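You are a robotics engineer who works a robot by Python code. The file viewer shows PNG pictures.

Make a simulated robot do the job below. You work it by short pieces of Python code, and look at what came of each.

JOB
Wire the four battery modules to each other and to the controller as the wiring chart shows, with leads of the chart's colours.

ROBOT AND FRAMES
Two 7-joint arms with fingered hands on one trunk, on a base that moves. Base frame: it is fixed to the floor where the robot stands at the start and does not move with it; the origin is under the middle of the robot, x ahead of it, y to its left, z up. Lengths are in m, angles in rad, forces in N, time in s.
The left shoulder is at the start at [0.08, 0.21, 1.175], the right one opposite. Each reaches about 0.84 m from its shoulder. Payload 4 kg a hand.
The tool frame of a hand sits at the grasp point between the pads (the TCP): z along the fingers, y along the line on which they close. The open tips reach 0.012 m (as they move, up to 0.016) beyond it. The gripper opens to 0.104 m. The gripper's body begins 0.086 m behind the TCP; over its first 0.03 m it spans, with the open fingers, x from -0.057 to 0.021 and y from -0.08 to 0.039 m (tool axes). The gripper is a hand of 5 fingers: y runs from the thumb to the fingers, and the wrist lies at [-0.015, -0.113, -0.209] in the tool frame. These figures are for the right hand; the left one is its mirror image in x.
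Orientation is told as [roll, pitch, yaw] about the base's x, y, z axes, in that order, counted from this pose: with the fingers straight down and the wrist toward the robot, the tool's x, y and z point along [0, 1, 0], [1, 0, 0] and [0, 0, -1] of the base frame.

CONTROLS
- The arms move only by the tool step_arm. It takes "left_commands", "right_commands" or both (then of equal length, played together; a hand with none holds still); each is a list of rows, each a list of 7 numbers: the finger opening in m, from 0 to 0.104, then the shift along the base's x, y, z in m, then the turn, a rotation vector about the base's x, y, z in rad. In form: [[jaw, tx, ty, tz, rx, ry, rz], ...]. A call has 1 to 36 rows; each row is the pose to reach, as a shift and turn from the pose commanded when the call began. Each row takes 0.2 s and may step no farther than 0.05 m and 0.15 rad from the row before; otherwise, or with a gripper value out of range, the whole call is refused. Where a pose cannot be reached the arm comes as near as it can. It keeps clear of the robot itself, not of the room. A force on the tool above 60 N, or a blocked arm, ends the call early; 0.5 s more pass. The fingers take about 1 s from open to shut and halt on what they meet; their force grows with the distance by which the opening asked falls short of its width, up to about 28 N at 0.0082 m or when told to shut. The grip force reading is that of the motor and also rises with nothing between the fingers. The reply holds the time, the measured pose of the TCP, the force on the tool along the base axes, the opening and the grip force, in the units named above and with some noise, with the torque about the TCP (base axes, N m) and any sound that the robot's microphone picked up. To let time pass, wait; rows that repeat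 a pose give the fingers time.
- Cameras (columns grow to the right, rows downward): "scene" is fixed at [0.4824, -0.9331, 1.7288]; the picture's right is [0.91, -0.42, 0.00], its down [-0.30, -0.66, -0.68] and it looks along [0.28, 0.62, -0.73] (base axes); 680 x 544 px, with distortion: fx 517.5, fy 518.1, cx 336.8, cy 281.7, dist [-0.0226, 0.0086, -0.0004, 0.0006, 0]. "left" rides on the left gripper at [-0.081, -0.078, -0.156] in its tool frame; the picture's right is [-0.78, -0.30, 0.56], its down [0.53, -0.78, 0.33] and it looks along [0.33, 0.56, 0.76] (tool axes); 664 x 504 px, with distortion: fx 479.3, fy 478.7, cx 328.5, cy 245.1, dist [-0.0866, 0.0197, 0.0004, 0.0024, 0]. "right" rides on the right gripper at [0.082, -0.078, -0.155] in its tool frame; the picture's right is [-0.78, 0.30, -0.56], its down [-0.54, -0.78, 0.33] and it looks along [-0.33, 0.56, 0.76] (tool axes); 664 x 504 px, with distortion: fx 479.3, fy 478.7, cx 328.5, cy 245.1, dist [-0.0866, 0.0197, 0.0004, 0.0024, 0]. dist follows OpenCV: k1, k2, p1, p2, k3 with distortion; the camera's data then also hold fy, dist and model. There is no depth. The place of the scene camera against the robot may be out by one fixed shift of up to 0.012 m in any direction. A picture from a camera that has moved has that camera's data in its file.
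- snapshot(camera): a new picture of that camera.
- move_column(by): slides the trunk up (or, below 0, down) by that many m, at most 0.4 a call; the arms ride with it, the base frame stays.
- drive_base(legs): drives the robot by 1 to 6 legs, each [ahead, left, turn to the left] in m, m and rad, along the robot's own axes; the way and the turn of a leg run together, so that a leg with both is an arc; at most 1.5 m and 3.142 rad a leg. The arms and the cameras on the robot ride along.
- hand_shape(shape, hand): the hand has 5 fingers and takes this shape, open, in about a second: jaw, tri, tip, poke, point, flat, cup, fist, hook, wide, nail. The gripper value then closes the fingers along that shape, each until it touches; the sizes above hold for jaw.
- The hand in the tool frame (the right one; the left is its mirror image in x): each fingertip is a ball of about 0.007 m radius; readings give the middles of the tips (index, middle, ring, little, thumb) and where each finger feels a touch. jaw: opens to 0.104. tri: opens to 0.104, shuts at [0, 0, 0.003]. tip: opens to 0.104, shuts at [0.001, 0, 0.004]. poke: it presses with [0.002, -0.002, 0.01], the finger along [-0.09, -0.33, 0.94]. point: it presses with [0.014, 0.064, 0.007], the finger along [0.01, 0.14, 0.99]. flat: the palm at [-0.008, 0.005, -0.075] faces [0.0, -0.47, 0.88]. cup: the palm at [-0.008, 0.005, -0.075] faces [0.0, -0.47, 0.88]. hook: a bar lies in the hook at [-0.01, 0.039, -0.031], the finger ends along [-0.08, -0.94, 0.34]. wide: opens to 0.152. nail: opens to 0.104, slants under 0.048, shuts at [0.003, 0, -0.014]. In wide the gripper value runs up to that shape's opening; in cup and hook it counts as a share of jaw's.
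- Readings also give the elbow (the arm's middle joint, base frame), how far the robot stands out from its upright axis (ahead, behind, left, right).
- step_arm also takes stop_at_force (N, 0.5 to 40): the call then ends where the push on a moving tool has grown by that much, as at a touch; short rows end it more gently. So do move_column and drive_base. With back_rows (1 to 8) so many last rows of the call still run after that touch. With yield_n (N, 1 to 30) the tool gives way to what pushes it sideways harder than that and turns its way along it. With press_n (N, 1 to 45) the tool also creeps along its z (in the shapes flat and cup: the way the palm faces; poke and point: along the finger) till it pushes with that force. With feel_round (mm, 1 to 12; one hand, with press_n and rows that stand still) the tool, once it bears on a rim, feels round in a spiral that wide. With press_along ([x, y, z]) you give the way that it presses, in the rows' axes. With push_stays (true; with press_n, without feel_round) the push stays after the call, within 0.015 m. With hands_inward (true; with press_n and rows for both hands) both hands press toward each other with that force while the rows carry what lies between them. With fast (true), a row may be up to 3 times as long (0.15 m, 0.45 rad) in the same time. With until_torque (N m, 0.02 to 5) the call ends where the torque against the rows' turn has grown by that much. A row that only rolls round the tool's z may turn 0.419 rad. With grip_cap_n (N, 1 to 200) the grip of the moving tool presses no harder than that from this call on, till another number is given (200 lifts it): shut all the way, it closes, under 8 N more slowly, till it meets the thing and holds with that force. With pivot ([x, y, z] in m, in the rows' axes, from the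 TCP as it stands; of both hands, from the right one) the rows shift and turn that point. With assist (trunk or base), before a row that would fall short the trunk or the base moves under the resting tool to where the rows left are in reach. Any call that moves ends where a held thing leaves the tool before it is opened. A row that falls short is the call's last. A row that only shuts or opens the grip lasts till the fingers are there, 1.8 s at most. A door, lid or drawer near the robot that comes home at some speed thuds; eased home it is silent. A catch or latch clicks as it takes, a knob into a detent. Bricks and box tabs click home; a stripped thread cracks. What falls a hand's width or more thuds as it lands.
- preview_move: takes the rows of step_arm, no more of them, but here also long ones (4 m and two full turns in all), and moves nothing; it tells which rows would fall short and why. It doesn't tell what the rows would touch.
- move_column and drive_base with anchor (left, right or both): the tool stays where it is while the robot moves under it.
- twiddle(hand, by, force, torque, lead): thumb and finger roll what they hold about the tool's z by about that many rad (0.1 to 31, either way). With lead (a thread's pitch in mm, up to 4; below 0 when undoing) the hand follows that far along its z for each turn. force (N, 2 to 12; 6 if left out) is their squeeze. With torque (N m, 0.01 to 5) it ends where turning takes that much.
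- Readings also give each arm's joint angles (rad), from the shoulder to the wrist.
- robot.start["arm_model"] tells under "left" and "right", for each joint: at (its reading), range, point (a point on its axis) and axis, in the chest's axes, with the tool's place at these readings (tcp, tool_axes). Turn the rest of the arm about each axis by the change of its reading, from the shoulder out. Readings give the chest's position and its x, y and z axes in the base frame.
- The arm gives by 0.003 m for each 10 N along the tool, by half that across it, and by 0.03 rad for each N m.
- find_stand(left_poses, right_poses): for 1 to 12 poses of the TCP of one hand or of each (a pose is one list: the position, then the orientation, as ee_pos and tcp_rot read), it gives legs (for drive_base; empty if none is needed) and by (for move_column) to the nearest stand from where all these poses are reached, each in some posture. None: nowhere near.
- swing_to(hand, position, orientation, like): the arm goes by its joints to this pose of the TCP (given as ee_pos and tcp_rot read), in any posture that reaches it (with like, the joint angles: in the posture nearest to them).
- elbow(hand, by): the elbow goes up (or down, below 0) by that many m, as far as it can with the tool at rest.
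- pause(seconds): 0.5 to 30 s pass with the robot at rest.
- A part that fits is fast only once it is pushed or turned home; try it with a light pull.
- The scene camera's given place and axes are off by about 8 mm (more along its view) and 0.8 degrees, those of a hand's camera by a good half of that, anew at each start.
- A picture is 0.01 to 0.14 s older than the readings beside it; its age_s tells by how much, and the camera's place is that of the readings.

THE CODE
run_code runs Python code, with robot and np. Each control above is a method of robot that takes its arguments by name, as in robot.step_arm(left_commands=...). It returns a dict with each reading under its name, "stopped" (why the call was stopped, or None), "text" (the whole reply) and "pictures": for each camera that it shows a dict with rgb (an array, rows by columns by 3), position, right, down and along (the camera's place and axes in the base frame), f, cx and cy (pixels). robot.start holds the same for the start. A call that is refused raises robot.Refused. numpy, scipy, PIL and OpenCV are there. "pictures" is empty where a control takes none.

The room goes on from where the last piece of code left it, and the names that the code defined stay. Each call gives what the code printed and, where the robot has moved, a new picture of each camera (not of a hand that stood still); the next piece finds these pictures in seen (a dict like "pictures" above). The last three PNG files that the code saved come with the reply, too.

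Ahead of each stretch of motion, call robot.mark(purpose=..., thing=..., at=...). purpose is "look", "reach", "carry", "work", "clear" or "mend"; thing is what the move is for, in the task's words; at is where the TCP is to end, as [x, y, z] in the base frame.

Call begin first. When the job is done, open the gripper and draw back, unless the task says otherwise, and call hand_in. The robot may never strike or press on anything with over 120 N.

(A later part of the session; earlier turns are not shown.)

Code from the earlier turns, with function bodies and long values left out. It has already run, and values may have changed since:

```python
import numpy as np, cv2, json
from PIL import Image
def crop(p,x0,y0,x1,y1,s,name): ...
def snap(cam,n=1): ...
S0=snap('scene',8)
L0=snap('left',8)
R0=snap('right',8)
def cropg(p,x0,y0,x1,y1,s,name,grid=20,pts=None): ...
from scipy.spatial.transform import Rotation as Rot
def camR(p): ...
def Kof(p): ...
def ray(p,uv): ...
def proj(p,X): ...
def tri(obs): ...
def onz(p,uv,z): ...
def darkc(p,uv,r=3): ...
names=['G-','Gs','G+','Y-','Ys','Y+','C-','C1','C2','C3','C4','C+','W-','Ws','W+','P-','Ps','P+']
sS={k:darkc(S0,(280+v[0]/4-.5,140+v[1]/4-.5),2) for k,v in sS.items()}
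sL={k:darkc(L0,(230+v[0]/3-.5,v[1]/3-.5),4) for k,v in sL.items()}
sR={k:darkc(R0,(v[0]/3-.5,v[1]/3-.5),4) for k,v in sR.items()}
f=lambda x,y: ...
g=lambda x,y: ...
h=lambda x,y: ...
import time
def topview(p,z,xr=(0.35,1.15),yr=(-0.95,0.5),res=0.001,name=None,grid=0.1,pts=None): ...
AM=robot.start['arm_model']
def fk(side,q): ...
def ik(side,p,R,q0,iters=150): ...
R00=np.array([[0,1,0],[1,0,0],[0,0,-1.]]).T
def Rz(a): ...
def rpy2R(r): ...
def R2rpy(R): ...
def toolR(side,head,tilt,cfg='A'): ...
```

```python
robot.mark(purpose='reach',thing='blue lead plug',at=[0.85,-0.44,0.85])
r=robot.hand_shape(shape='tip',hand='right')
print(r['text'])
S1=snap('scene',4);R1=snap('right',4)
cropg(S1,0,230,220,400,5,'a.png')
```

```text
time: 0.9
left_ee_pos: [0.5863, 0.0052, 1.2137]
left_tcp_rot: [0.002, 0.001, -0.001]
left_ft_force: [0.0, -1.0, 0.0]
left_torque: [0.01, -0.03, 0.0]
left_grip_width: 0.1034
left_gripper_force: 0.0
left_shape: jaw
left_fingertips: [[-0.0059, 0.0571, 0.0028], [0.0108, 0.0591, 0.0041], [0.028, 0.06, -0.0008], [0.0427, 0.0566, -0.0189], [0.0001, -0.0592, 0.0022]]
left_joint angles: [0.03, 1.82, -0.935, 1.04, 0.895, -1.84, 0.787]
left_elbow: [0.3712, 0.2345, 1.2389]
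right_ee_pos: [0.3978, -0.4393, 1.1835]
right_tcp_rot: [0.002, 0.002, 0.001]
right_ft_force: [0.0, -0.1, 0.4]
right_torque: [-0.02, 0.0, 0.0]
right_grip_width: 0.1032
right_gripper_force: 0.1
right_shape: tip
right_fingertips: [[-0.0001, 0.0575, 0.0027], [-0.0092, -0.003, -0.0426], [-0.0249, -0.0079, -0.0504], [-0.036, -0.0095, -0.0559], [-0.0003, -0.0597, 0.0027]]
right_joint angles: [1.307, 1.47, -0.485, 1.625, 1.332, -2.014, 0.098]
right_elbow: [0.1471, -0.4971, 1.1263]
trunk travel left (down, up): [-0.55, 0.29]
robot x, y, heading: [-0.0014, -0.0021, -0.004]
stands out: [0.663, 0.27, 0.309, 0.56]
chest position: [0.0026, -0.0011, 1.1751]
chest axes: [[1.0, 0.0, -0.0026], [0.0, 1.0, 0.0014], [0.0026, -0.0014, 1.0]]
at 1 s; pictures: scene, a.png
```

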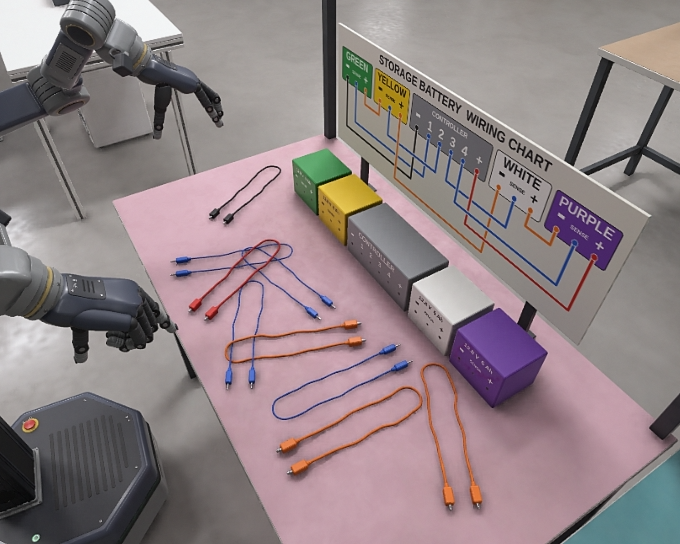

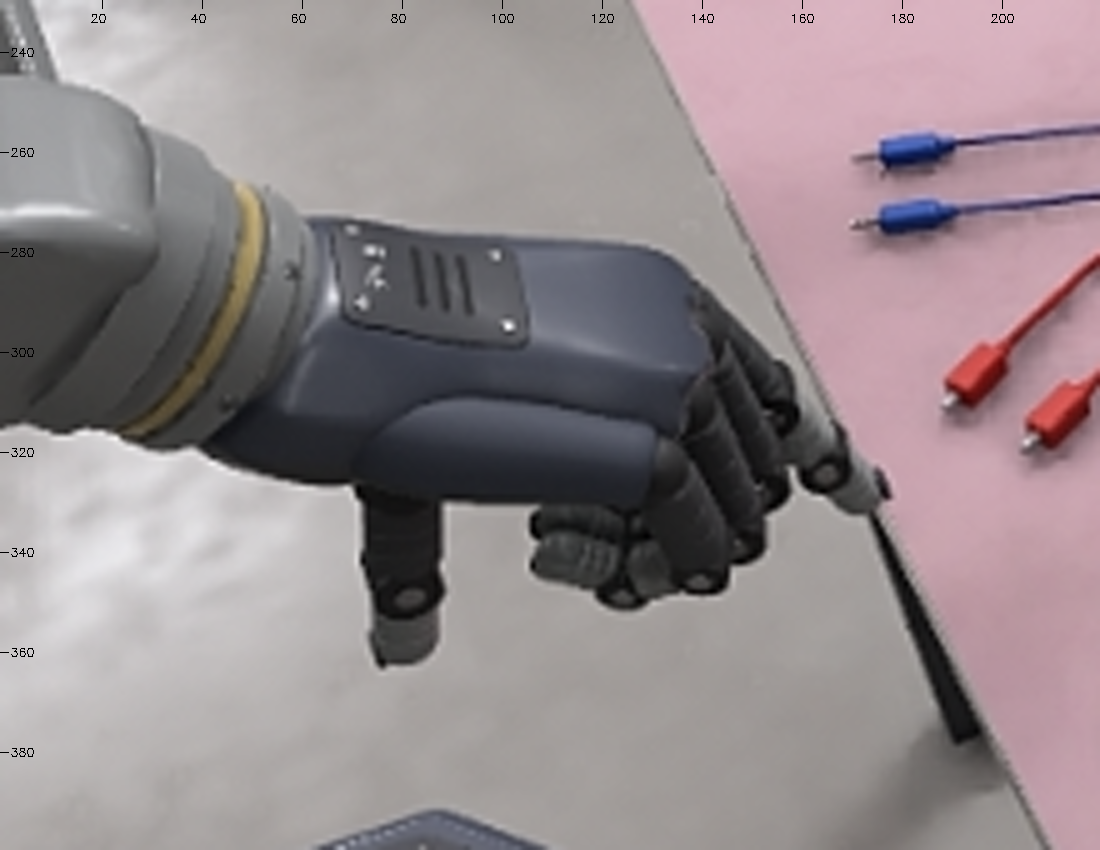

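```python
D=np.radians
HD=D(6.3); nrow=np.array([np.cos(HD),np.sin(HD),0]); lrow=np.array([-np.sin(HD),np.cos(HD),0]); UP=np.array([0,0,1.])
sock={k:onz(S0,sS[k],0.877) for k in names}
for k in names: print(k,sock[k],round(sock[k]@nrow,4),round(sock[k]@lrow,4))
plugs={'K1':(0.635,0.195,-145),'K2':(0.66,0.157,-145),'A1':(0.515,0.052,172),'A2':(0.505,0.007,172),'R1':(0.51,-0.103,-148),'R2':(0.535,-0.14,-148),
'B1':(0.785,-0.218,-75),'B2':(0.742,-0.235,-75),'C1':(0.565,-0.34,-110),'C2':(0.52,-0.323,-110),'O1a':(0.805,-0.302,-12),'O1b':(0.793,-0.347,-12),
'D1':(0.852,-0.395,0),'D2':(0.853,-0.442,0),'O2a':(0.578,-0.508,182),'O2b':(0.582,-0.555,182),'O3a':(0.838,-0.725,-112),'O3b':(0.795,-0.708,-112)}
def chest(n0,l0,hd,z=1.175): return n0*nrow+l0*lrow+z*UP, Rz(hd)
rng=np.random.default_rng(0)
def reach(side,p,R,ch,tries=5):
    c,Rc=ch; pl=Rc.T@(p-c); Rl=Rc.T@R
    lo,hi=np.array(AM[side]['range']).T
    best=None
    s=1 if side=='right' else -1
    for t in range(tries):
        q0=np.array([0.6,1.3,-0.6,1.2,0.8,-1.2,0])+rng.normal(0,1,7)*np.array([.4,.3,.5,.3,.6,.3,1.3])*(t>0)
        q,e=ik(side,pl,Rl,q0,60)
        if e<1e-3:
            m=np.minimum(q-lo,hi-q).min()
            el=fk(side,q)[2][3][2]+c[2]
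            if el>0.93 and (best is None or m>best[0]): best=(m,q,el)
            if best and best[0]>0.15: break
    return best
t0=time.time()
ch=chest(0.27,-0.30,HD)
for k,(x,y,h) in plugs.items():
    out=[]
    for side in ('left','right'):
        for cfg,t in (('A',25),('B',45)):
            b=reach(side,np.array([x,y,0.845]),toolR(side,D(h),D(t),cfg),ch)
            out.append('%s%s:%s'%(side[0],cfg,'  -------  ' if b is None else '%.2f q7%+.1f'%(b[0],b[1][6])))
    print(k.ljust(4),*out)
for k in names:
    out=[]
    for side in ('left','right'):
        for cfg,t in (('A',25),('B',45)):
            b=reach(side,sock[k]-0.015*nrow,toolR(side,HD,D(t),cfg),ch)
            out.append('%s%s:%s'%(side[0],cfg,'  -------  ' if b is None else '%.2f q7%+.1f'%(b[0],b[1][6])))
    print(k.ljust(4),*out)
print(time.time()-t0)
```

```text
G- [0.8667 0.1739 0.877 ] 0.8806 0.0777
Gs [0.871 0.131 0.877] 0.8801 0.0346
G+ [0.8764 0.0931 0.877 ] 0.8813 -0.0036
Y- [0.8841 0.0341 0.877 ] 0.8825 -0.0631
Ys [ 0.889  -0.0058  0.877 ] 0.883 -0.1034
Y+ [ 0.8937 -0.046   0.877 ] 0.8832 -0.1438
C- [ 0.901 -0.106  0.877] 0.8839 -0.2043
C1 [ 0.9055 -0.1465  0.877 ] 0.884 -0.245
C2 [ 0.9108 -0.1829  0.877 ] 0.8853 -0.2817
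C3 [ 0.9145 -0.219   0.877 ] 0.8849 -0.318
C4 [ 0.9189 -0.2544  0.877 ] 0.8854 -0.3537
C+ [ 0.9239 -0.2956  0.877 ] 0.8859 -0.3953
W- [ 0.9312 -0.3562  0.877 ] 0.8865 -0.4562
Ws [ 0.9359 -0.3958  0.877 ] 0.8868 -0.4961
W+ [ 0.9411 -0.4361  0.877 ] 0.8875 -0.5368
P- [ 0.9483 -0.4961  0.877 ] 0.8881 -0.5972
Ps [ 0.9525 -0.5363  0.877 ] 0.8879 -0.6375
P+ [ 0.9577 -0.5763  0.877 ] 0.8887 -0.6779
K1   lA:0.16 q7-1.2 lB:0.03 q7+1.8 rA:  -------   rB:  -------  
K2   lA:0.16 q7-1.1 lB:0.03 q7+1.9 rA:  -------   rB:  -------  
A1   lA:0.53 q7-1.5 lB:0.14 q7+2.3 rA:0.98 q7+0.2 rB:  -------  
A2   lA:0.54 q7-1.3 lB:0.24 q7+2.5 rA:0.91 q7+0.2 rB:  -------  
R1   lA:0.04 q7-0.6 lB:0.25 q7+1.3 rA:0.49 q7-0.6 rB:  -------  
R2   lA:0.32 q7-0.4 lB:0.12 q7+2.9 rA:0.41 q7-0.6 rB:0.07 q7+1.7
B1   lA:0.77 q7+1.3 lB:0.23 q7-2.8 rA:  -------   rB:0.35 q7+1.3
B2   lA:0.65 q7+1.7 lB:0.26 q7-2.6 rA:0.03 q7-2.3 rB:0.23 q7+1.4
C1   lA:  -------   lB:0.13 q7+2.3 rA:0.07 q7-1.3 rB:0.03 q7+2.3
C2   lA:0.32 q7+0.0 lB:  -------   rA:0.48 q7-1.2 rB:0.25 q7+0.6
O1a  lA:0.12 q7+2.9 lB:1.00 q7-1.3 rA:0.07 q7+2.2 rB:  -------  
O1b  lA:0.12 q7+2.3 lB:1.02 q7-1.1 rA:0.11 q7-2.9 rB:0.43 q7+0.3
D1   lA:  -------   lB:1.22 q7-0.6 rA:0.06 q7+2.8 rB:0.59 q7-1.4
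D2   lA:  -------   lB:1.08 q7-0.5 rA:0.05 q7+2.2 rB:0.25 q7-0.6
O2a  lA:0.82 q7-0.3 lB:  -------   rA:0.10 q7-1.1 rB:0.17 q7+2.4
O2b  lA:0.83 q7-0.3 lB:  -------   rA:0.14 q7-1.2 rB:0.10 q7+2.3
O3a  lA:  -------   lB:  -------   rA:  -------   rB:0.51 q7+0.4
O3b  lA:  -------   lB:  -------   rA:0.07 q7-2.8 rB:0.44 q7+0.3
G-   lA:0.49 q7+2.4 lB:0.66 q7-2.2 rA:  -------   rB:  -------  
Gs   lA:0.31 q7+1.9 lB:0.72 q7-2.1 rA:  -------   rB:0.20 q7-0.7
G+   lA:0.28 q7+1.8 lB:0.77 q7-2.0 rA:  -------   rB:0.53 q7-0.5
Y-   lA:0.20 q7+1.9 lB:0.87 q7-1.9 rA:  -------   rB:0.84 q7-0.5
Ys   lA:0.16 q7+2.0 lB:0.94 q7-1.8 rA:  -------   rB:1.00 q7-0.6
Y+   lA:0.18 q7+2.0 lB:1.01 q7-1.6 rA:  -------   rB:1.13 q7-0.7
C-   lA:0.15 q7+2.7 lB:1.05 q7-1.4 rA:  -------   rB:1.24 q7-0.8
C1   lA:0.21 q7+2.8 lB:1.06 q7-1.3 rA:0.22 q7+2.5 rB:1.18 q7-0.9
C2   lA:0.16 q7+2.3 lB:1.09 q7-1.2 rA:0.15 q7+2.4 rB:1.13 q7-1.1
C3   lA:0.15 q7+2.4 lB:1.13 q7-1.0 rA:0.51 q7+2.0 rB:1.09 q7-1.2
C4   lA:0.23 q7+2.5 lB:1.19 q7-0.9 rA:0.22 q7+2.1 rB:1.07 q7-1.3
C+   lA:  -------   lB:1.23 q7-0.8 rA:0.40 q7+1.9 rB:1.06 q7-1.5
W-   lA:  -------   lB:1.10 q7-0.7 rA:0.25 q7+1.9 rB:1.01 q7-1.7
Ws   lA:  -------   lB:0.97 q7-0.6 rA:0.17 q7+2.0 rB:0.94 q7-1.8
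W+   lA:  -------   lB:0.81 q7-0.5 rA:0.22 q7+1.9 rB:0.87 q7-1.9
P-   lA:  -------   lB:0.46 q7-0.6 rA:0.30 q7+1.8 rB:0.78 q7-2.0
Ps   lA:  -------   lB:  -------   rA:0.36 q7+1.8 rB:0.72 q7-2.1
P+   lA:  -------   lB:  -------   rA:0.43 q7+1.7 rB:0.67 q7-2.2
20.246792793273926
at 1 s; pictures: none, as the robot has not moved
```

```python
def rotm(a,t):
    t=np.atleast_1d(t); return Rot.from_rotvec(t[:,None]*a[None,:]).as_matrix()
def sub1(a,u,v):
    u=u-(u@a)[...,None]*a; v=v-(v@a)[...,None]*a
    return np.arctan2(np.cross(u,v)@a,(u*v).sum(-1))
def dec3(R,a1,a2,a3):
    v=R@a3; c=a1@a2; va=v@a1; ua=a2@a3
    al=(c*ua-va)/(c*c-1); be=(c*va-ua)/(c*c-1); cr=np.cross(a1,a2)
    g=np.sqrt(np.clip((1-al**2-be**2-2*al*be*c)/(cr@cr),0,None)); out=[]
    w=np.cross(a3,[0.3,0.5,0.8]);w/=np.linalg.norm(w)
    for s in (1,-1):
        z=al[:,None]*a1+be[:,None]*a2+s*g[:,None]*cr
        t2=sub1(a2,np.tile(a3,(len(z),1)),z); t1=sub1(a1,z,v)
        R12=rotm(a1,t1)@rotm(a2,t2)
        t3=sub1(a3,np.tile(w,(len(z),1)),(R12.transpose(0,2,1)@R)@w)
        out.append(np.c_[t1,t2,t3])
    return out
wrap=lambda a:(a+np.pi)%(2*np.pi)-np.pi
KM={}
for side in ('left','right'):
    m=AM[side];A=np.array(m['axis']);A/=np.linalg.norm(A,axis=1)[:,None];P=np.array(m['point']);at=np.array(m['at'])
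    x,Rt,_,_=fk(side,at); q4s=np.linspace(0.035,2.565,400)
    W4=(rotm(A[3],q4s-at[3])@(P[5]-P[3]))+P[3]-P[1]
    KM[side]=dict(A=A,P=P,at=at,Rt=Rt,w=Rt.T@(P[5]-x),q4s=q4s,d=np.linalg.norm(W4,axis=1),lo=np.array(m['range'])[:,0],hi=np.array(m['range'])[:,1])
    print(side,KM[side]['d'][[0,10,30,60,-1]],KM[side]['w'])
PSI=np.linspace(-np.pi,np.pi,90,endpoint=False)
def aik(side,p,R):
    k=KM[side];A,P,at=k['A'],k['P'],k['at']
    w=p+R@k['w']-P[1]; d=np.linalg.norm(w); i0=k['d'].argmax()
    if d>k['d'][i0] or d<k['d'][-1]: return np.zeros((0,7)),np.zeros((0,3))
    q4=np.interp(-d,-k['d'][i0:],k['q4s'][i0:]); R4=rotm(A[3],q4-at[3])[0]
    w4=R4@(P[5]-P[3])+P[3]-P[1]; a=w4/np.linalg.norm(w4);b=w/d
    cr=np.cross(a,b); R0_=Rot.from_rotvec(cr/max(np.linalg.norm(cr),1e-9)*np.arccos(np.clip(a@b,-1,1))).as_matrix()
    Rs=rotm(b,PSI)@R0_; el=Rs@(P[3]-P[1])+P[1]
    Rw=(Rs@R4).transpose(0,2,1)@(R@k['Rt'].T)
    Q=[];E=[]
    for s in dec3(Rs,*A[:3]):
        for t in dec3(Rw,*A[4:]):
            Q.append(wrap(np.c_[s,np.full(len(s),q4-at[3]),t]+at));E.append(el)
    Q=np.vstack(Q);E=np.vstack(E); ok=((Q>k['lo'])&(Q<k['hi'])).all(1)
    return Q[ok],E[ok]
def marg(side,p,R,ch,branch=True):
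    c,Rc=ch;Q,E=aik(side,Rc.T@(p-c),Rc.T@R);k=KM[side]
    if not len(Q): return -1,None,None
    s=1 if side=='left' else -1
    m=np.minimum(Q-k['lo'],k['hi']-Q).min(1)
    ok=(E[:,2]+c[2]>0.96)&(s*E[:,1]>0.08)&(Q[:,1]>0.1)
    if branch: ok&=Q[:,5]<0
    if not ok.any(): return -1,None,None
    i=np.where(ok,m,-9).argmax(); return m[i],Q[i],Rc@E[i]+c
q=np.array(AM['left']['at']);x,Rx,_,_=fk('left',q);Q,E=aik('left',x,Rx);print(Q[np.abs(Q-q).sum(1).argmin()],q)
def table(ch,tilt=25,roll=0):
    for side in ('left','right'):
        print(side[0],' '.join('%s:%s'%(k,('%.1f'%m if m>0 else '-')) for k,m in [(k,marg(side,np.array([x,y,0.845]),toolR(side,D(h),D(tilt)),ch)[0]) for k,(x,y,h) in plugs.items()]))
        s=-1 if side=='left' else 1
        print('  ',' '.join('%s:%s'%(k,('%.1f'%m if m>0 else '-')) for k,m in [(k,marg(side,sock[k]-0.015*nrow,rotm(nrow,s*D(roll))[0]@toolR(side,HD,D(tilt)),ch)[0]) for k in names]))
for n0,l0,dh,z in [(0.28,-0.3,0,1.175),(0.28,-0.3,0,1.3),(0.28,-0.5,0,1.175),(0.28,-0.5,0,1.3),(0.28,-0.42,0,1.25),(0.28,-0.5,-15,1.25)]:
    print(n0,l0,dh,z); table(chest(n0,l0,HD+D(dh),z))
print('roll 20');table(chest(0.28,-0.42,HD,1.25),25,20)
```

```text
left [0.5992 0.5973 0.5917 0.5788 0.1323] [ 0.015  -0.1135 -0.2092]
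right [0.5991 0.5972 0.5916 0.5788 0.1322] [-0.015  -0.1135 -0.2092]
[ 0.0291  1.8193 -0.9362  1.0425  0.8952 -1.838   0.7899] [ 0.0291  1.8193 -0.9362  1.0425  0.8952 -1.838   0.7899]
0.28 -0.3 0 1.175
l K1:0.5 K2:0.5 A1:0.5 A2:0.5 R1:0.4 R2:0.4 B1:0.7 B2:0.6 C1:0.4 C2:0.3 O1a:0.1 O1b:0.1 D1:- D2:- O2a:1.1 O2b:0.9 O3a:- O3b:-
   G-:0.9 Gs:0.5 G+:0.4 Y-:0.3 Ys:0.3 Y+:0.2 C-:0.2 C1:0.2 C2:0.2 C3:0.2 C4:0.3 C+:- W-:- Ws:- W+:- P-:- Ps:- P+:-
r K1:- K2:- A1:1.1 A2:1.1 R1:0.9 R2:0.9 B1:- B2:0.1 C1:0.6 C2:0.6 O1a:0.1 O1b:0.2 D1:0.1 D2:0.1 O2a:0.4 O2b:0.4 O3a:- O3b:0.1
   G-:- Gs:- G+:- Y-:- Ys:- Y+:- C-:- C1:0.3 C2:0.2 C3:0.2 C4:0.2 C+:0.2 W-:0.2 Ws:0.3 W+:0.3 P-:0.4 Ps:0.5 P+:0.9
0.28 -0.3 0 1.3
l K1:0.5 K2:0.6 A1:0.5 A2:0.5 R1:0.2 R2:0.3 B1:1.0 B2:0.7 C1:0.3 C2:0.1 O1a:0.5 O1b:- D1:- D2:- O2a:0.8 O2b:- O3a:- O3b:-
   G-:1.2 Gs:1.1 G+:1.0 Y-:0.9 Ys:0.8 Y+:0.7 C-:0.6 C1:0.5 C2:0.5 C3:0.3 C4:- C+:- W-:- Ws:- W+:- P-:- Ps:- P+:-
r K1:- K2:- A1:0.9 A2:1.1 R1:0.9 R2:0.9 B1:- B2:- C1:0.5 C2:0.6 O1a:0.3 O1b:0.4 D1:0.7 D2:0.8 O2a:0.4 O2b:0.4 O3a:- O3b:-
   G-:- Gs:- G+:- Y-:- Ys:- Y+:- C-:- C1:- C2:0.3 C3:0.5 C4:0.5 C+:0.6 W-:0.7 Ws:0.8 W+:0.8 P-:1.0 Ps:1.1 P+:1.1
0.28 -0.5 0 1.175
l K1:- K2:- A1:0.3 A2:0.4 R1:0.2 R2:0.3 B1:0.6 B2:0.5 C1:0.1 C2:- O1a:0.2 O1b:0.1 D1:0.1 D2:0.1 O2a:0.8 O2b:0.9 O3a:0.8 O3b:1.1
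   G-:1.1 Gs:1.1 G+:1.1 Y-:1.1 Ys:1.0 Y+:0.8 C-:0.4 C1:0.3 C2:0.3 C3:0.3 C4:0.2 C+:0.2 W-:0.2 Ws:0.2 W+:0.2 P-:- Ps:- P+:-
r K1:- K2:- A1:- A2:- R1:- R2:- B1:- B2:- C1:0.5 C2:0.6 O1a:- O1b:- D1:0.0 D2:0.0 O2a:0.6 O2b:0.6 O3a:0.2 O3b:0.2
   G-:- Gs:- G+:- Y-:- Ys:- Y+:- C-:- C1:- C2:- C3:- C4:- C+:- W-:0.3 Ws:0.2 W+:0.2 P-:0.2 Ps:0.2 P+:0.3
0.28 -0.5 0 1.3
l K1:- K2:- A1:0.4 A2:0.4 R1:0.2 R2:0.3 B1:0.8 B2:0.4 C1:- C2:- O1a:0.7 O1b:0.6 D1:0.5 D2:0.4 O2a:0.9 O2b:1.0 O3a:- O3b:0.7
   G-:0.8 Gs:0.9 G+:1.0 Y-:1.1 Ys:1.1 Y+:1.1 C-:1.0 C1:0.9 C2:0.8 C3:0.7 C4:0.7 C+:0.6 W-:0.5 Ws:0.4 W+:- P-:- Ps:- P+:-
r K1:- K2:- A1:- A2:- R1:- R2:- B1:- B2:- C1:0.6 C2:0.7 O1a:- O1b:- D1:0.3 D2:0.4 O2a:0.6 O2b:0.5 O3a:- O3b:0.3
   G-:- Gs:- G+:- Y-:- Ys:- Y+:- C-:- C1:- C2:- C3:- C4:- C+:- W-:- Ws:0.4 W+:0.5 P-:0.6 Ps:0.7 P+:0.8
0.28 -0.42 0 1.25
l K1:- K2:- A1:0.4 A2:0.4 R1:0.2 R2:0.3 B1:0.7 B2:0.5 C1:0.0 C2:- O1a:0.5 O1b:0.5 D1:0.3 D2:- O2a:1.0 O2b:1.1 O3a:- O3b:-
   G-:1.1 Gs:1.2 G+:1.2 Y-:1.0 Ys:0.9 Y+:0.8 C-:0.7 C1:0.6 C2:0.6 C3:0.5 C4:0.4 C+:0.4 W-:0.3 Ws:- W+:- P-:- Ps:- P+:-
r K1:- K2:- A1:- A2:- R1:0.7 R2:0.8 B1:- B2:- C1:0.6 C2:0.7 O1a:0.0 O1b:0.1 D1:0.3 D2:0.4 O2a:0.5 O2b:0.5 O3a:- O3b:0.2
   G-:- Gs:- G+:- Y-:- Ys:- Y+:- C-:- C1:- C2:- C3:- C4:- C+:0.3 W-:0.4 Ws:0.4 W+:0.5 P-:0.6 Ps:0.7 P+:0.8
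0.28 -0.5 -15 1.25
l K1:- K2:- A1:0.2 A2:0.1 R1:0.1 R2:0.1 B1:0.6 B2:0.2 C1:- C2:- O1a:0.3 O1b:0.2 D1:0.4 D2:0.4 O2a:0.7 O2b:0.9 O3a:1.0 O3b:1.2
   G-:1.1 Gs:1.2 G+:1.2 Y-:1.1 Ys:1.1 Y+:1.1 C-:1.0 C1:0.9 C2:0.8 C3:0.7 C4:0.6 C+:0.5 W-:0.5 Ws:0.4 W+:0.3 P-:0.3 Ps:- P+:-
r K1:- K2:- A1:- A2:- R1:- R2:- B1:- B2:- C1:- C2:- O1a:- O1b:- D1:- D2:- O2a:0.8 O2b:0.7 O3a:- O3b:-
   G-:- Gs:- G+:- Y-:- Ys:- Y+:- C-:- C1:- C2:- C3:- C4:- C+:- W-:- Ws:- W+:- P-:0.4 Ps:0.5 P+:0.6
roll 20
l K1:- K2:- A1:0.4 A2:0.4 R1:0.2 R2:0.3 B1:0.7 B2:0.5 C1:0.0 C2:- O1a:0.5 O1b:0.5 D1:0.3 D2:- O2a:1.0 O2b:1.1 O3a:- O3b:-
   G-:1.0 Gs:1.0 G+:1.0 Y-:0.9 Ys:0.8 Y+:0.7 C-:0.7 C1:0.6 C2:0.6 C3:0.5 C4:0.5 C+:0.5 W-:0.4 Ws:0.4 W+:0.3 P-:- Ps:- P+:-
r K1:- K2:- A1:- A2:- R1:0.7 R2:0.8 B1:- B2:- C1:0.6 C2:0.7 O1a:0.0 O1b:0.1 D1:0.3 D2:0.4 O2a:0.5 O2b:0.5 O3a:- O3b:0.2
   G-:- Gs:- G+:- Y-:- Ys:- Y+:- C-:- C1:- C2:- C3:0.4 C4:0.4 C+:0.4 W-:0.5 Ws:0.5 W+:0.6 P-:0.6 Ps:0.7 P+:0.7
at 1 s; pictures: none, as the robot has not moved
```

```python
VIEWS={}
def snap(cam,n=4,name=None):
    ims=[];ps=[]
    for i in range(n):
        p=robot.snapshot(camera=cam)['pictures'][cam]
        ims.append(p['rgb'].astype(np.float32));ps.append(p)
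    p=dict(p); p['rgb']=np.clip(np.mean(ims,0)+0.5,0,255).astype(np.uint8)
    for k in ('position','right','down','along'): p[k]=np.mean([q[k] for q in ps],0)
    p['cam']=cam; p['spread']=np.std([q['position'] for q in ps],0)
    if name: VIEWS[name]=p
    return p
S0=snap('scene',12,'S0');L0=snap('left',10,'L0');R0=snap('right',10,'R0')
print(L0['spread'],R0['spread'],L0['position'],R0['position'])
robot.mark(purpose='reach',thing='blue lead plug',at=[0.89,-0.2,1.31])
r=robot.move_column(by=0.095)
print(r['stopped'],r['left_ee_pos'],r['chest position'])
r=robot.drive_base(legs=[[0.296,-0.284,0.11]])
print(r['text'])
```

```text
[0. 0. 0.] [0. 0. 0.] [ 0.5094 -0.0772  1.3707] [ 0.3198 -0.3588  1.338 ]
None [0.5878, 0.0038, 1.3078] [0.0028, -0.0013, 1.2688]
time: 5.6
left_ee_pos: [0.8957, -0.2032, 1.3092]
left_tcp_rot: [0.004, 0.004, 0.106]
left_ft_force: [-0.8, 0.2, -0.9]
left_torque: [0.01, -0.02, -0.01]
left_grip_width: 0.1034
left_gripper_force: 0.1
left_shape: jaw
left_fingertips: [[-0.0059, 0.0571, 0.0028], [0.0108, 0.0591, 0.0041], [0.028, 0.06, -0.0008], [0.0427, 0.0566, -0.0189], [0.0001, -0.0592, 0.0022]]
left_joint angles: [0.028, 1.822, -0.941, 1.038, 0.899, -1.838, 0.789]
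left_elbow: [0.6536, 0.0053, 1.3326]
right_ee_pos: [0.7538, -0.6648, 1.2762]
right_tcp_rot: [0.003, 0.004, 0.109]
right_ft_force: [0.8, 0.3, -0.1]
right_torque: [0.01, 0.02, 0.0]
right_grip_width: 0.104
right_gripper_force: 0.1
right_shape: tip
right_fingertips: [[0.0001, 0.0575, 0.0023], [-0.0086, -0.0042, -0.0468], [-0.0243, -0.007, -0.0547], [-0.037, -0.0079, -0.061], [-0.0002, -0.0595, 0.0014]]
right_joint angles: [1.307, 1.47, -0.489, 1.625, 1.333, -2.012, 0.098]
right_elbow: [0.5118, -0.7495, 1.2218]
trunk travel left (down, up): [-0.645, 0.195]
robot x, y, heading: [0.3092, -0.2669, 0.108]
stands out: [0.665, 0.27, 0.308, 0.561]
chest position: [0.3153, -0.2703, 1.2694]
chest axes: [[0.9942, 0.1073, -0.0035], [-0.1073, 0.9942, 0.0021], [0.0037, -0.0017, 1.0]]
at 6 s; pictures: scene, right, left
```

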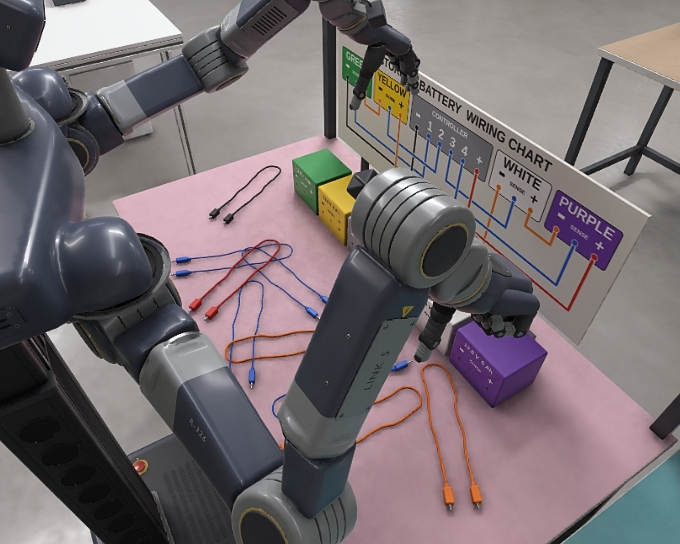

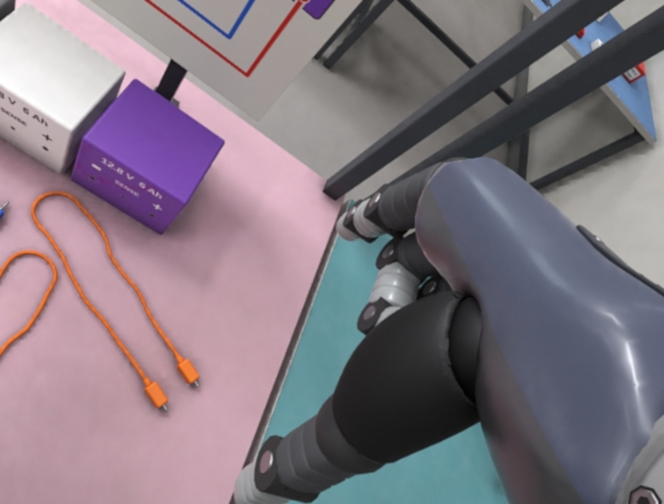

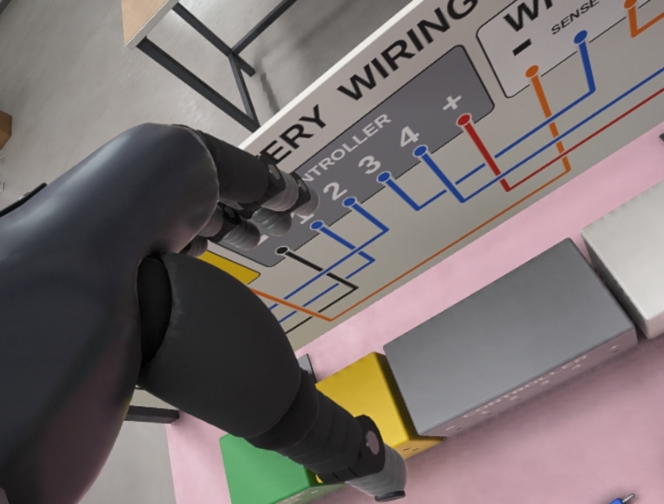

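```python
L1=snap('left',8,'L1');R2=snap('right',8,'R2');S2=snap('scene',4,'S2')
a=robot.snapshot(camera='left')['pictures']['left']['rgb'].astype(float);b=robot.snapshot(camera='left')['pictures']['left']['rgb'].astype(float);print('noise',(a-b).std())
ST={'r':r}; LOG=[]
def upd(r): ST['r']=r; LOG.append({k:v for k,v in r.items() if k!='pictures'}); return r
def pose(side,r=None):
    r=r or ST['r']; return np.array(r[side+'_ee_pos'],float),rpy2R(r[side+'_tcp_rot'])
JAW={'left':0.104,'right':0.104}
def rdist(A,B): return np.linalg.norm(Rot.from_matrix(B@A.T).as_rotvec())
def dense(p0,R0_,j0,wps,blend=0.35):
    P=[p0]+[np.array(w[0],float) for w in wps];Rs=[R0_]+[w[1] for w in wps];J=[j0]+[w[2] for w in wps]
    def lin(i,t):
        return P[i]+(P[i+1]-P[i])*t, Rot.from_rotvec(Rot.from_matrix(Rs[i+1]@Rs[i].T).as_rotvec()*t).as_matrix()@Rs[i], J[i]+(J[i+1]-J[i])*t
    def mix(a,b,t): return a[0]+(b[0]-a[0])*t, Rot.from_rotvec(Rot.from_matrix(b[1]@a[1].T).as_rotvec()*t).as_matrix()@a[1], a[2]+(b[2]-a[2])*t
    out=[];n=len(wps)
    for i in range(n):
        t0=blend if i>0 else 0; t1=1-blend if i<n-1 else 1
        for t in np.linspace(t0,t1,25): out.append(lin(i,t))
        if i<n-1:
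            a=lin(i,t1);m=lin(i,1);b=lin(i+1,blend)
            for t in np.linspace(0,1,25)[1:-1]: out.append(mix(mix(a,m,t),mix(m,b,t),t))
    return out,mix
def plan(side,wps,v=0.04,w=0.125,n=None,start=None,blend=0.35,ease=True):
    p0,R0_=start if start is not None else pose(side)
    d,mix=dense(p0,R0_,JAW[side],wps,blend)
    s=np.r_[0,np.cumsum([max(np.linalg.norm(b[0]-a[0])/v,rdist(a[1],b[1])/w,abs(b[2]-a[2])/0.02,1e-9) for a,b in zip(d,d[1:])])]
    if n is None: n=int(np.ceil(s[-1]+(1.7 if ease else 0)))
    sp=np.ones(n)
    if ease and n>=3:
        sp[0]=0.55;sp[-1]=0.3;sp[-2]=0.7 if n>3 else 1
    ss=np.cumsum(sp)/sp.sum()*s[-1]; rows=[];poses=[]
    for x in ss:
        i=min(np.searchsorted(s,x),len(s)-1); i=max(i,1); q=mix(d[i-1],d[i],min(1,(x-s[i-1])/(s[i]-s[i-1])))
        poses.append(q); rows.append([float(np.clip(q[2],0,0.104))]+list(map(float,q[0]-p0))+list(map(float,Rot.from_matrix(q[1]@R0_.T).as_rotvec())))
    return rows
def prev(side,rows):
    t=robot.preview_move(**{side+'_commands':rows})['text']; return t
def brief(side,r=None):
    r=r or ST['r'];p,R=pose(side,r)
    print(side,'t',r['time'],'stop',r['stopped'],'pos',p,'rpy',r[side+'_tcp_rot'],'F',r[side+'_ft_force'],'T',r[side+'_torque'],'w',r[side+'_grip_width'],'gf',r[side+'_gripper_force'])
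    print('   q',r[side+'_joint angles'],'elbow',r[side+'_elbow'],'tips',r[side+'_fingertips'][0],r[side+'_fingertips'][4],'chest z',r['chest position'][2])
    known=('time','left_','right_','trunk','robot x','stands','chest')
    ex=[l for l in r['text'].split('\n') if not l.startswith(known) or 'touch' in l or 'feel' in l]
    if ex: print('   >>',ex)
def run(side,rows,**kw):
    r=upd(robot.step_arm(**{side+'_commands':rows},**kw)); JAW[side]=rows[-1][0]; brief(side); return r
def mark(purpose,thing,at): robot.mark(purpose=purpose,thing=thing,at=[round(float(x),4) for x in at])
TILT=D(25)
Rg=toolR('left',D(-75),TILT); pg=np.array([0.785,-0.218,0.845]); ph=pg-0.16*Rg[:,2]
mark('reach','blue lead plug',ph)
upd(robot.hand_shape(shape='tip',hand='left'))
rows=plan('left',[(ph,Rg,0.08)]); print(len(rows),prev('left',rows))
```

```text
noise 2.2932497444146858
11 every row is in reach
left fingertips at the last pose, as now bent (base frame): [[0.822, -0.138, 0.989], [0.756, -0.126, 1.029], [0.747, -0.11, 1.029], [0.742, -0.099, 1.028], [0.709, -0.168, 0.99]]
at 7 s; pictures: scene
```

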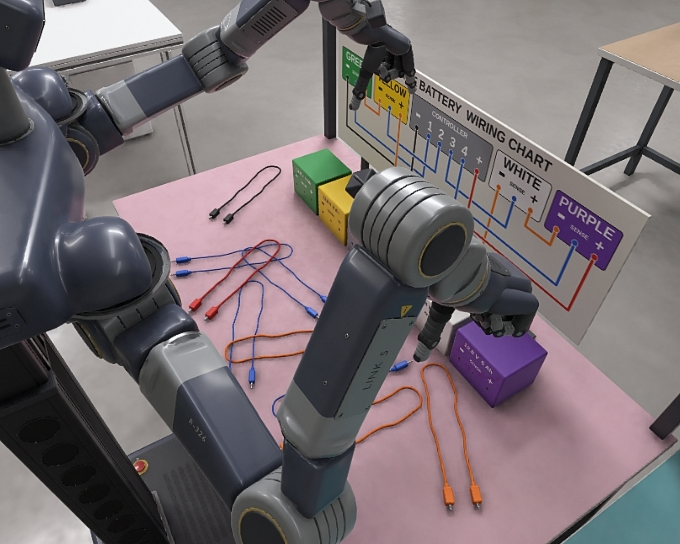

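```python
run('left',rows); print(ph,R2rpy(Rg))
L2=snap('left',8,'L2')
cropg(L2,0,0,664,504,2,'a.png')
```

```text
left t 9.2 stop None pos [ 0.7668 -0.1556  0.9907] rpy [-0.438, -0.003, 0.265] F [-0.4, 0.3, 0.7] T [-0.01, 0.01, -0.02] w 0.0777 gf 0.1
   q [0.88, 0.672, -1.44, 2.042, 0.368, -1.342, 1.166] elbow [0.4526, 0.1132, 1.0322] tips [-0.0003, 0.0461, 0.004] [-0.0007, -0.0466, 0.0031] chest z 1.2688
   >> ["left joints allow a turn about the tool's z of: [4.014, -1.745]"]
[ 0.7675 -0.1527  0.99  ] [-0.4363  0.      0.2618]
at 9 s; pictures: scene, left, a.png
```

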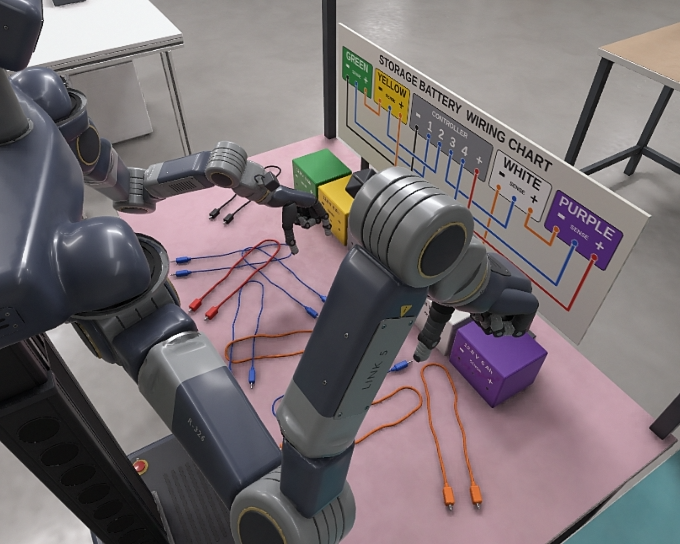

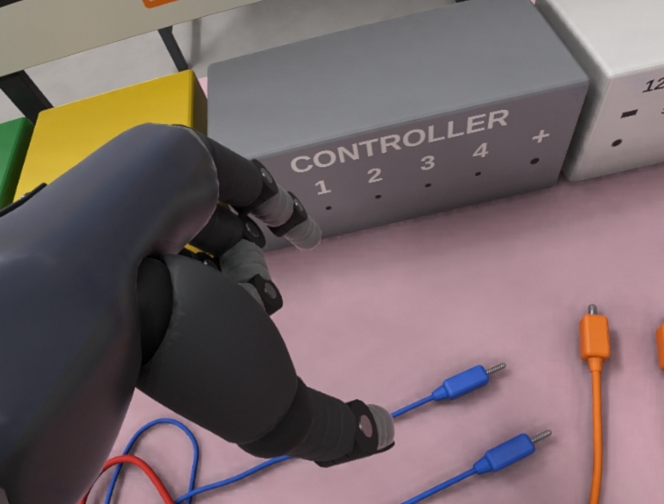

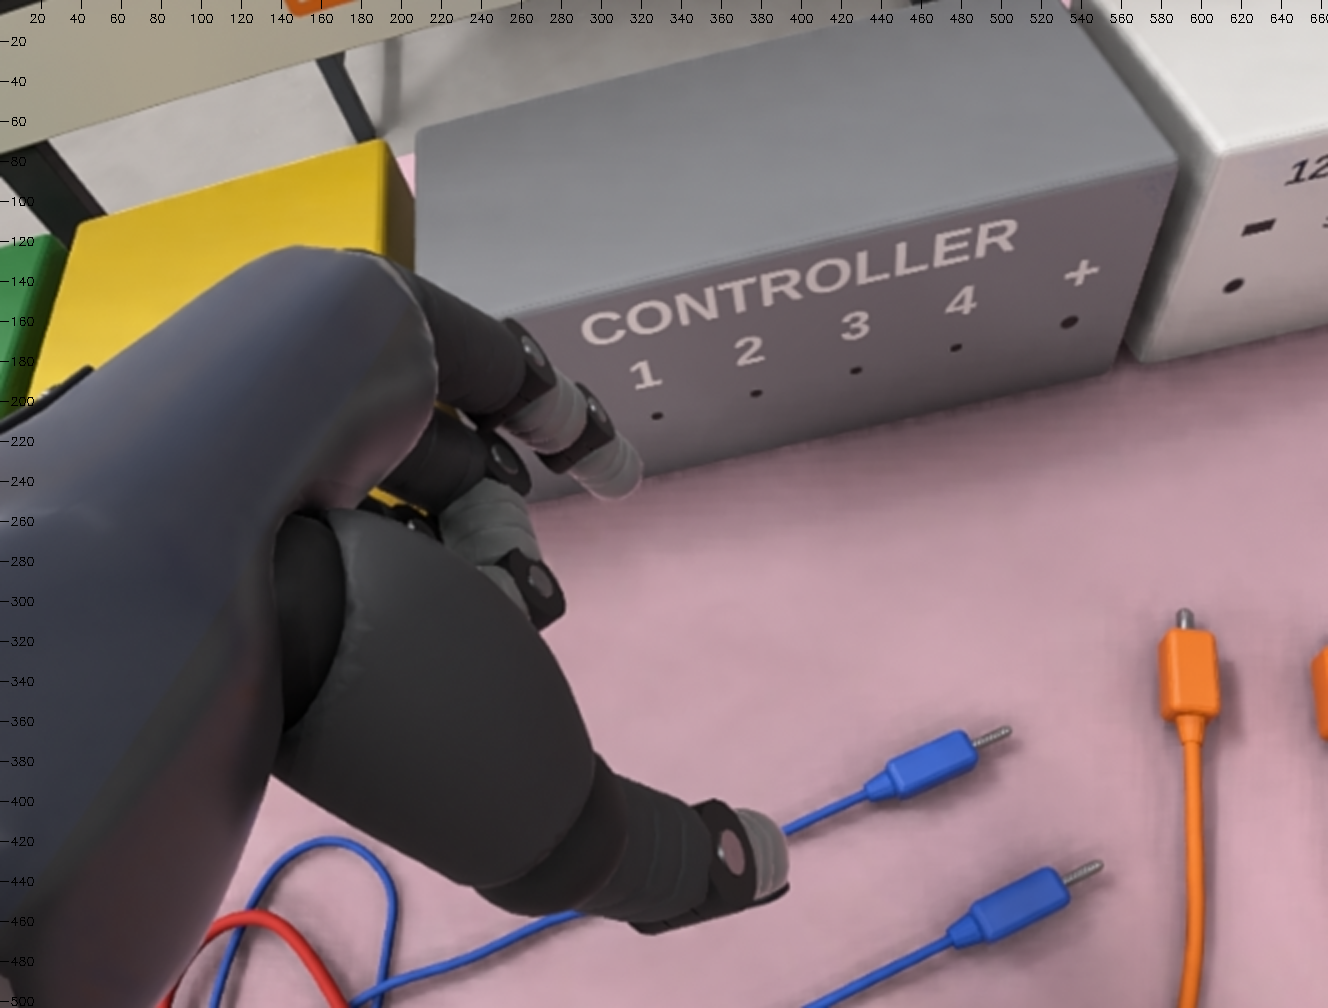

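```python
def blob(p,uv,r=4,sign=1,ret=False):
    g=p['rgb'].astype(float).sum(2)*sign
    u,v=uv
    for it in range(4):
        x0,y0=int(round(u)),int(round(v))
        if x0-r<0 or y0-r<0 or x0+r>=g.shape[1] or y0+r>=g.shape[0]: return None
        w=g[y0-r:y0+r+1,x0-r:x0+r+1]
        bg=np.median(np.r_[w[0],w[-1],w[:,0],w[:,-1]])
        a=np.clip(bg-w,0,None); pk=a.max()
        if pk<=0: return None
        a=np.clip(a-0.25*pk,0,0.55*pk)
        yy,xx=np.mgrid[y0-r:y0+r+1,x0-r:x0+r+1]
        u,v=(a*xx).sum()/a.sum(),(a*yy).sum()/a.sum()
    return (np.array([u,v]),pk,a.sum()/(0.55*pk)) if ret else np.array([u,v])
OBS=[]  # (view, point, uv, sigma)
for k in names: OBS.append(('S0',k,blob(S0,sS[k],2),0.3))
for k in sL: OBS.append(('L0',k,blob(L0,sL[k],4),0.2))
for k in sR: OBS.append(('R0',k,blob(R0,sR[k],4),0.2))
for k,uv in dict(C1=(657,416),C2=(756,393),C3=(856,370),C4=(956,347)).items(): OBS.append(('L2',k,blob(L2,np.array(uv)/2-.5,6),0.2))
for k,uv in {'C+':(1069,322),'W-':(1233,285)}.items(): OBS.append(('L2',k,blob(L2,np.array(uv)/2-.5,8),0.2))
cropg(R2,0,60,260,440,3,'a.png')
cropg(L1,250,0,664,504,2.5,'b.png')
cropg(L2,420,290,664,490,6,'c.png')
```

```text
at 9 s; pictures: a.png, b.png, c.png
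```

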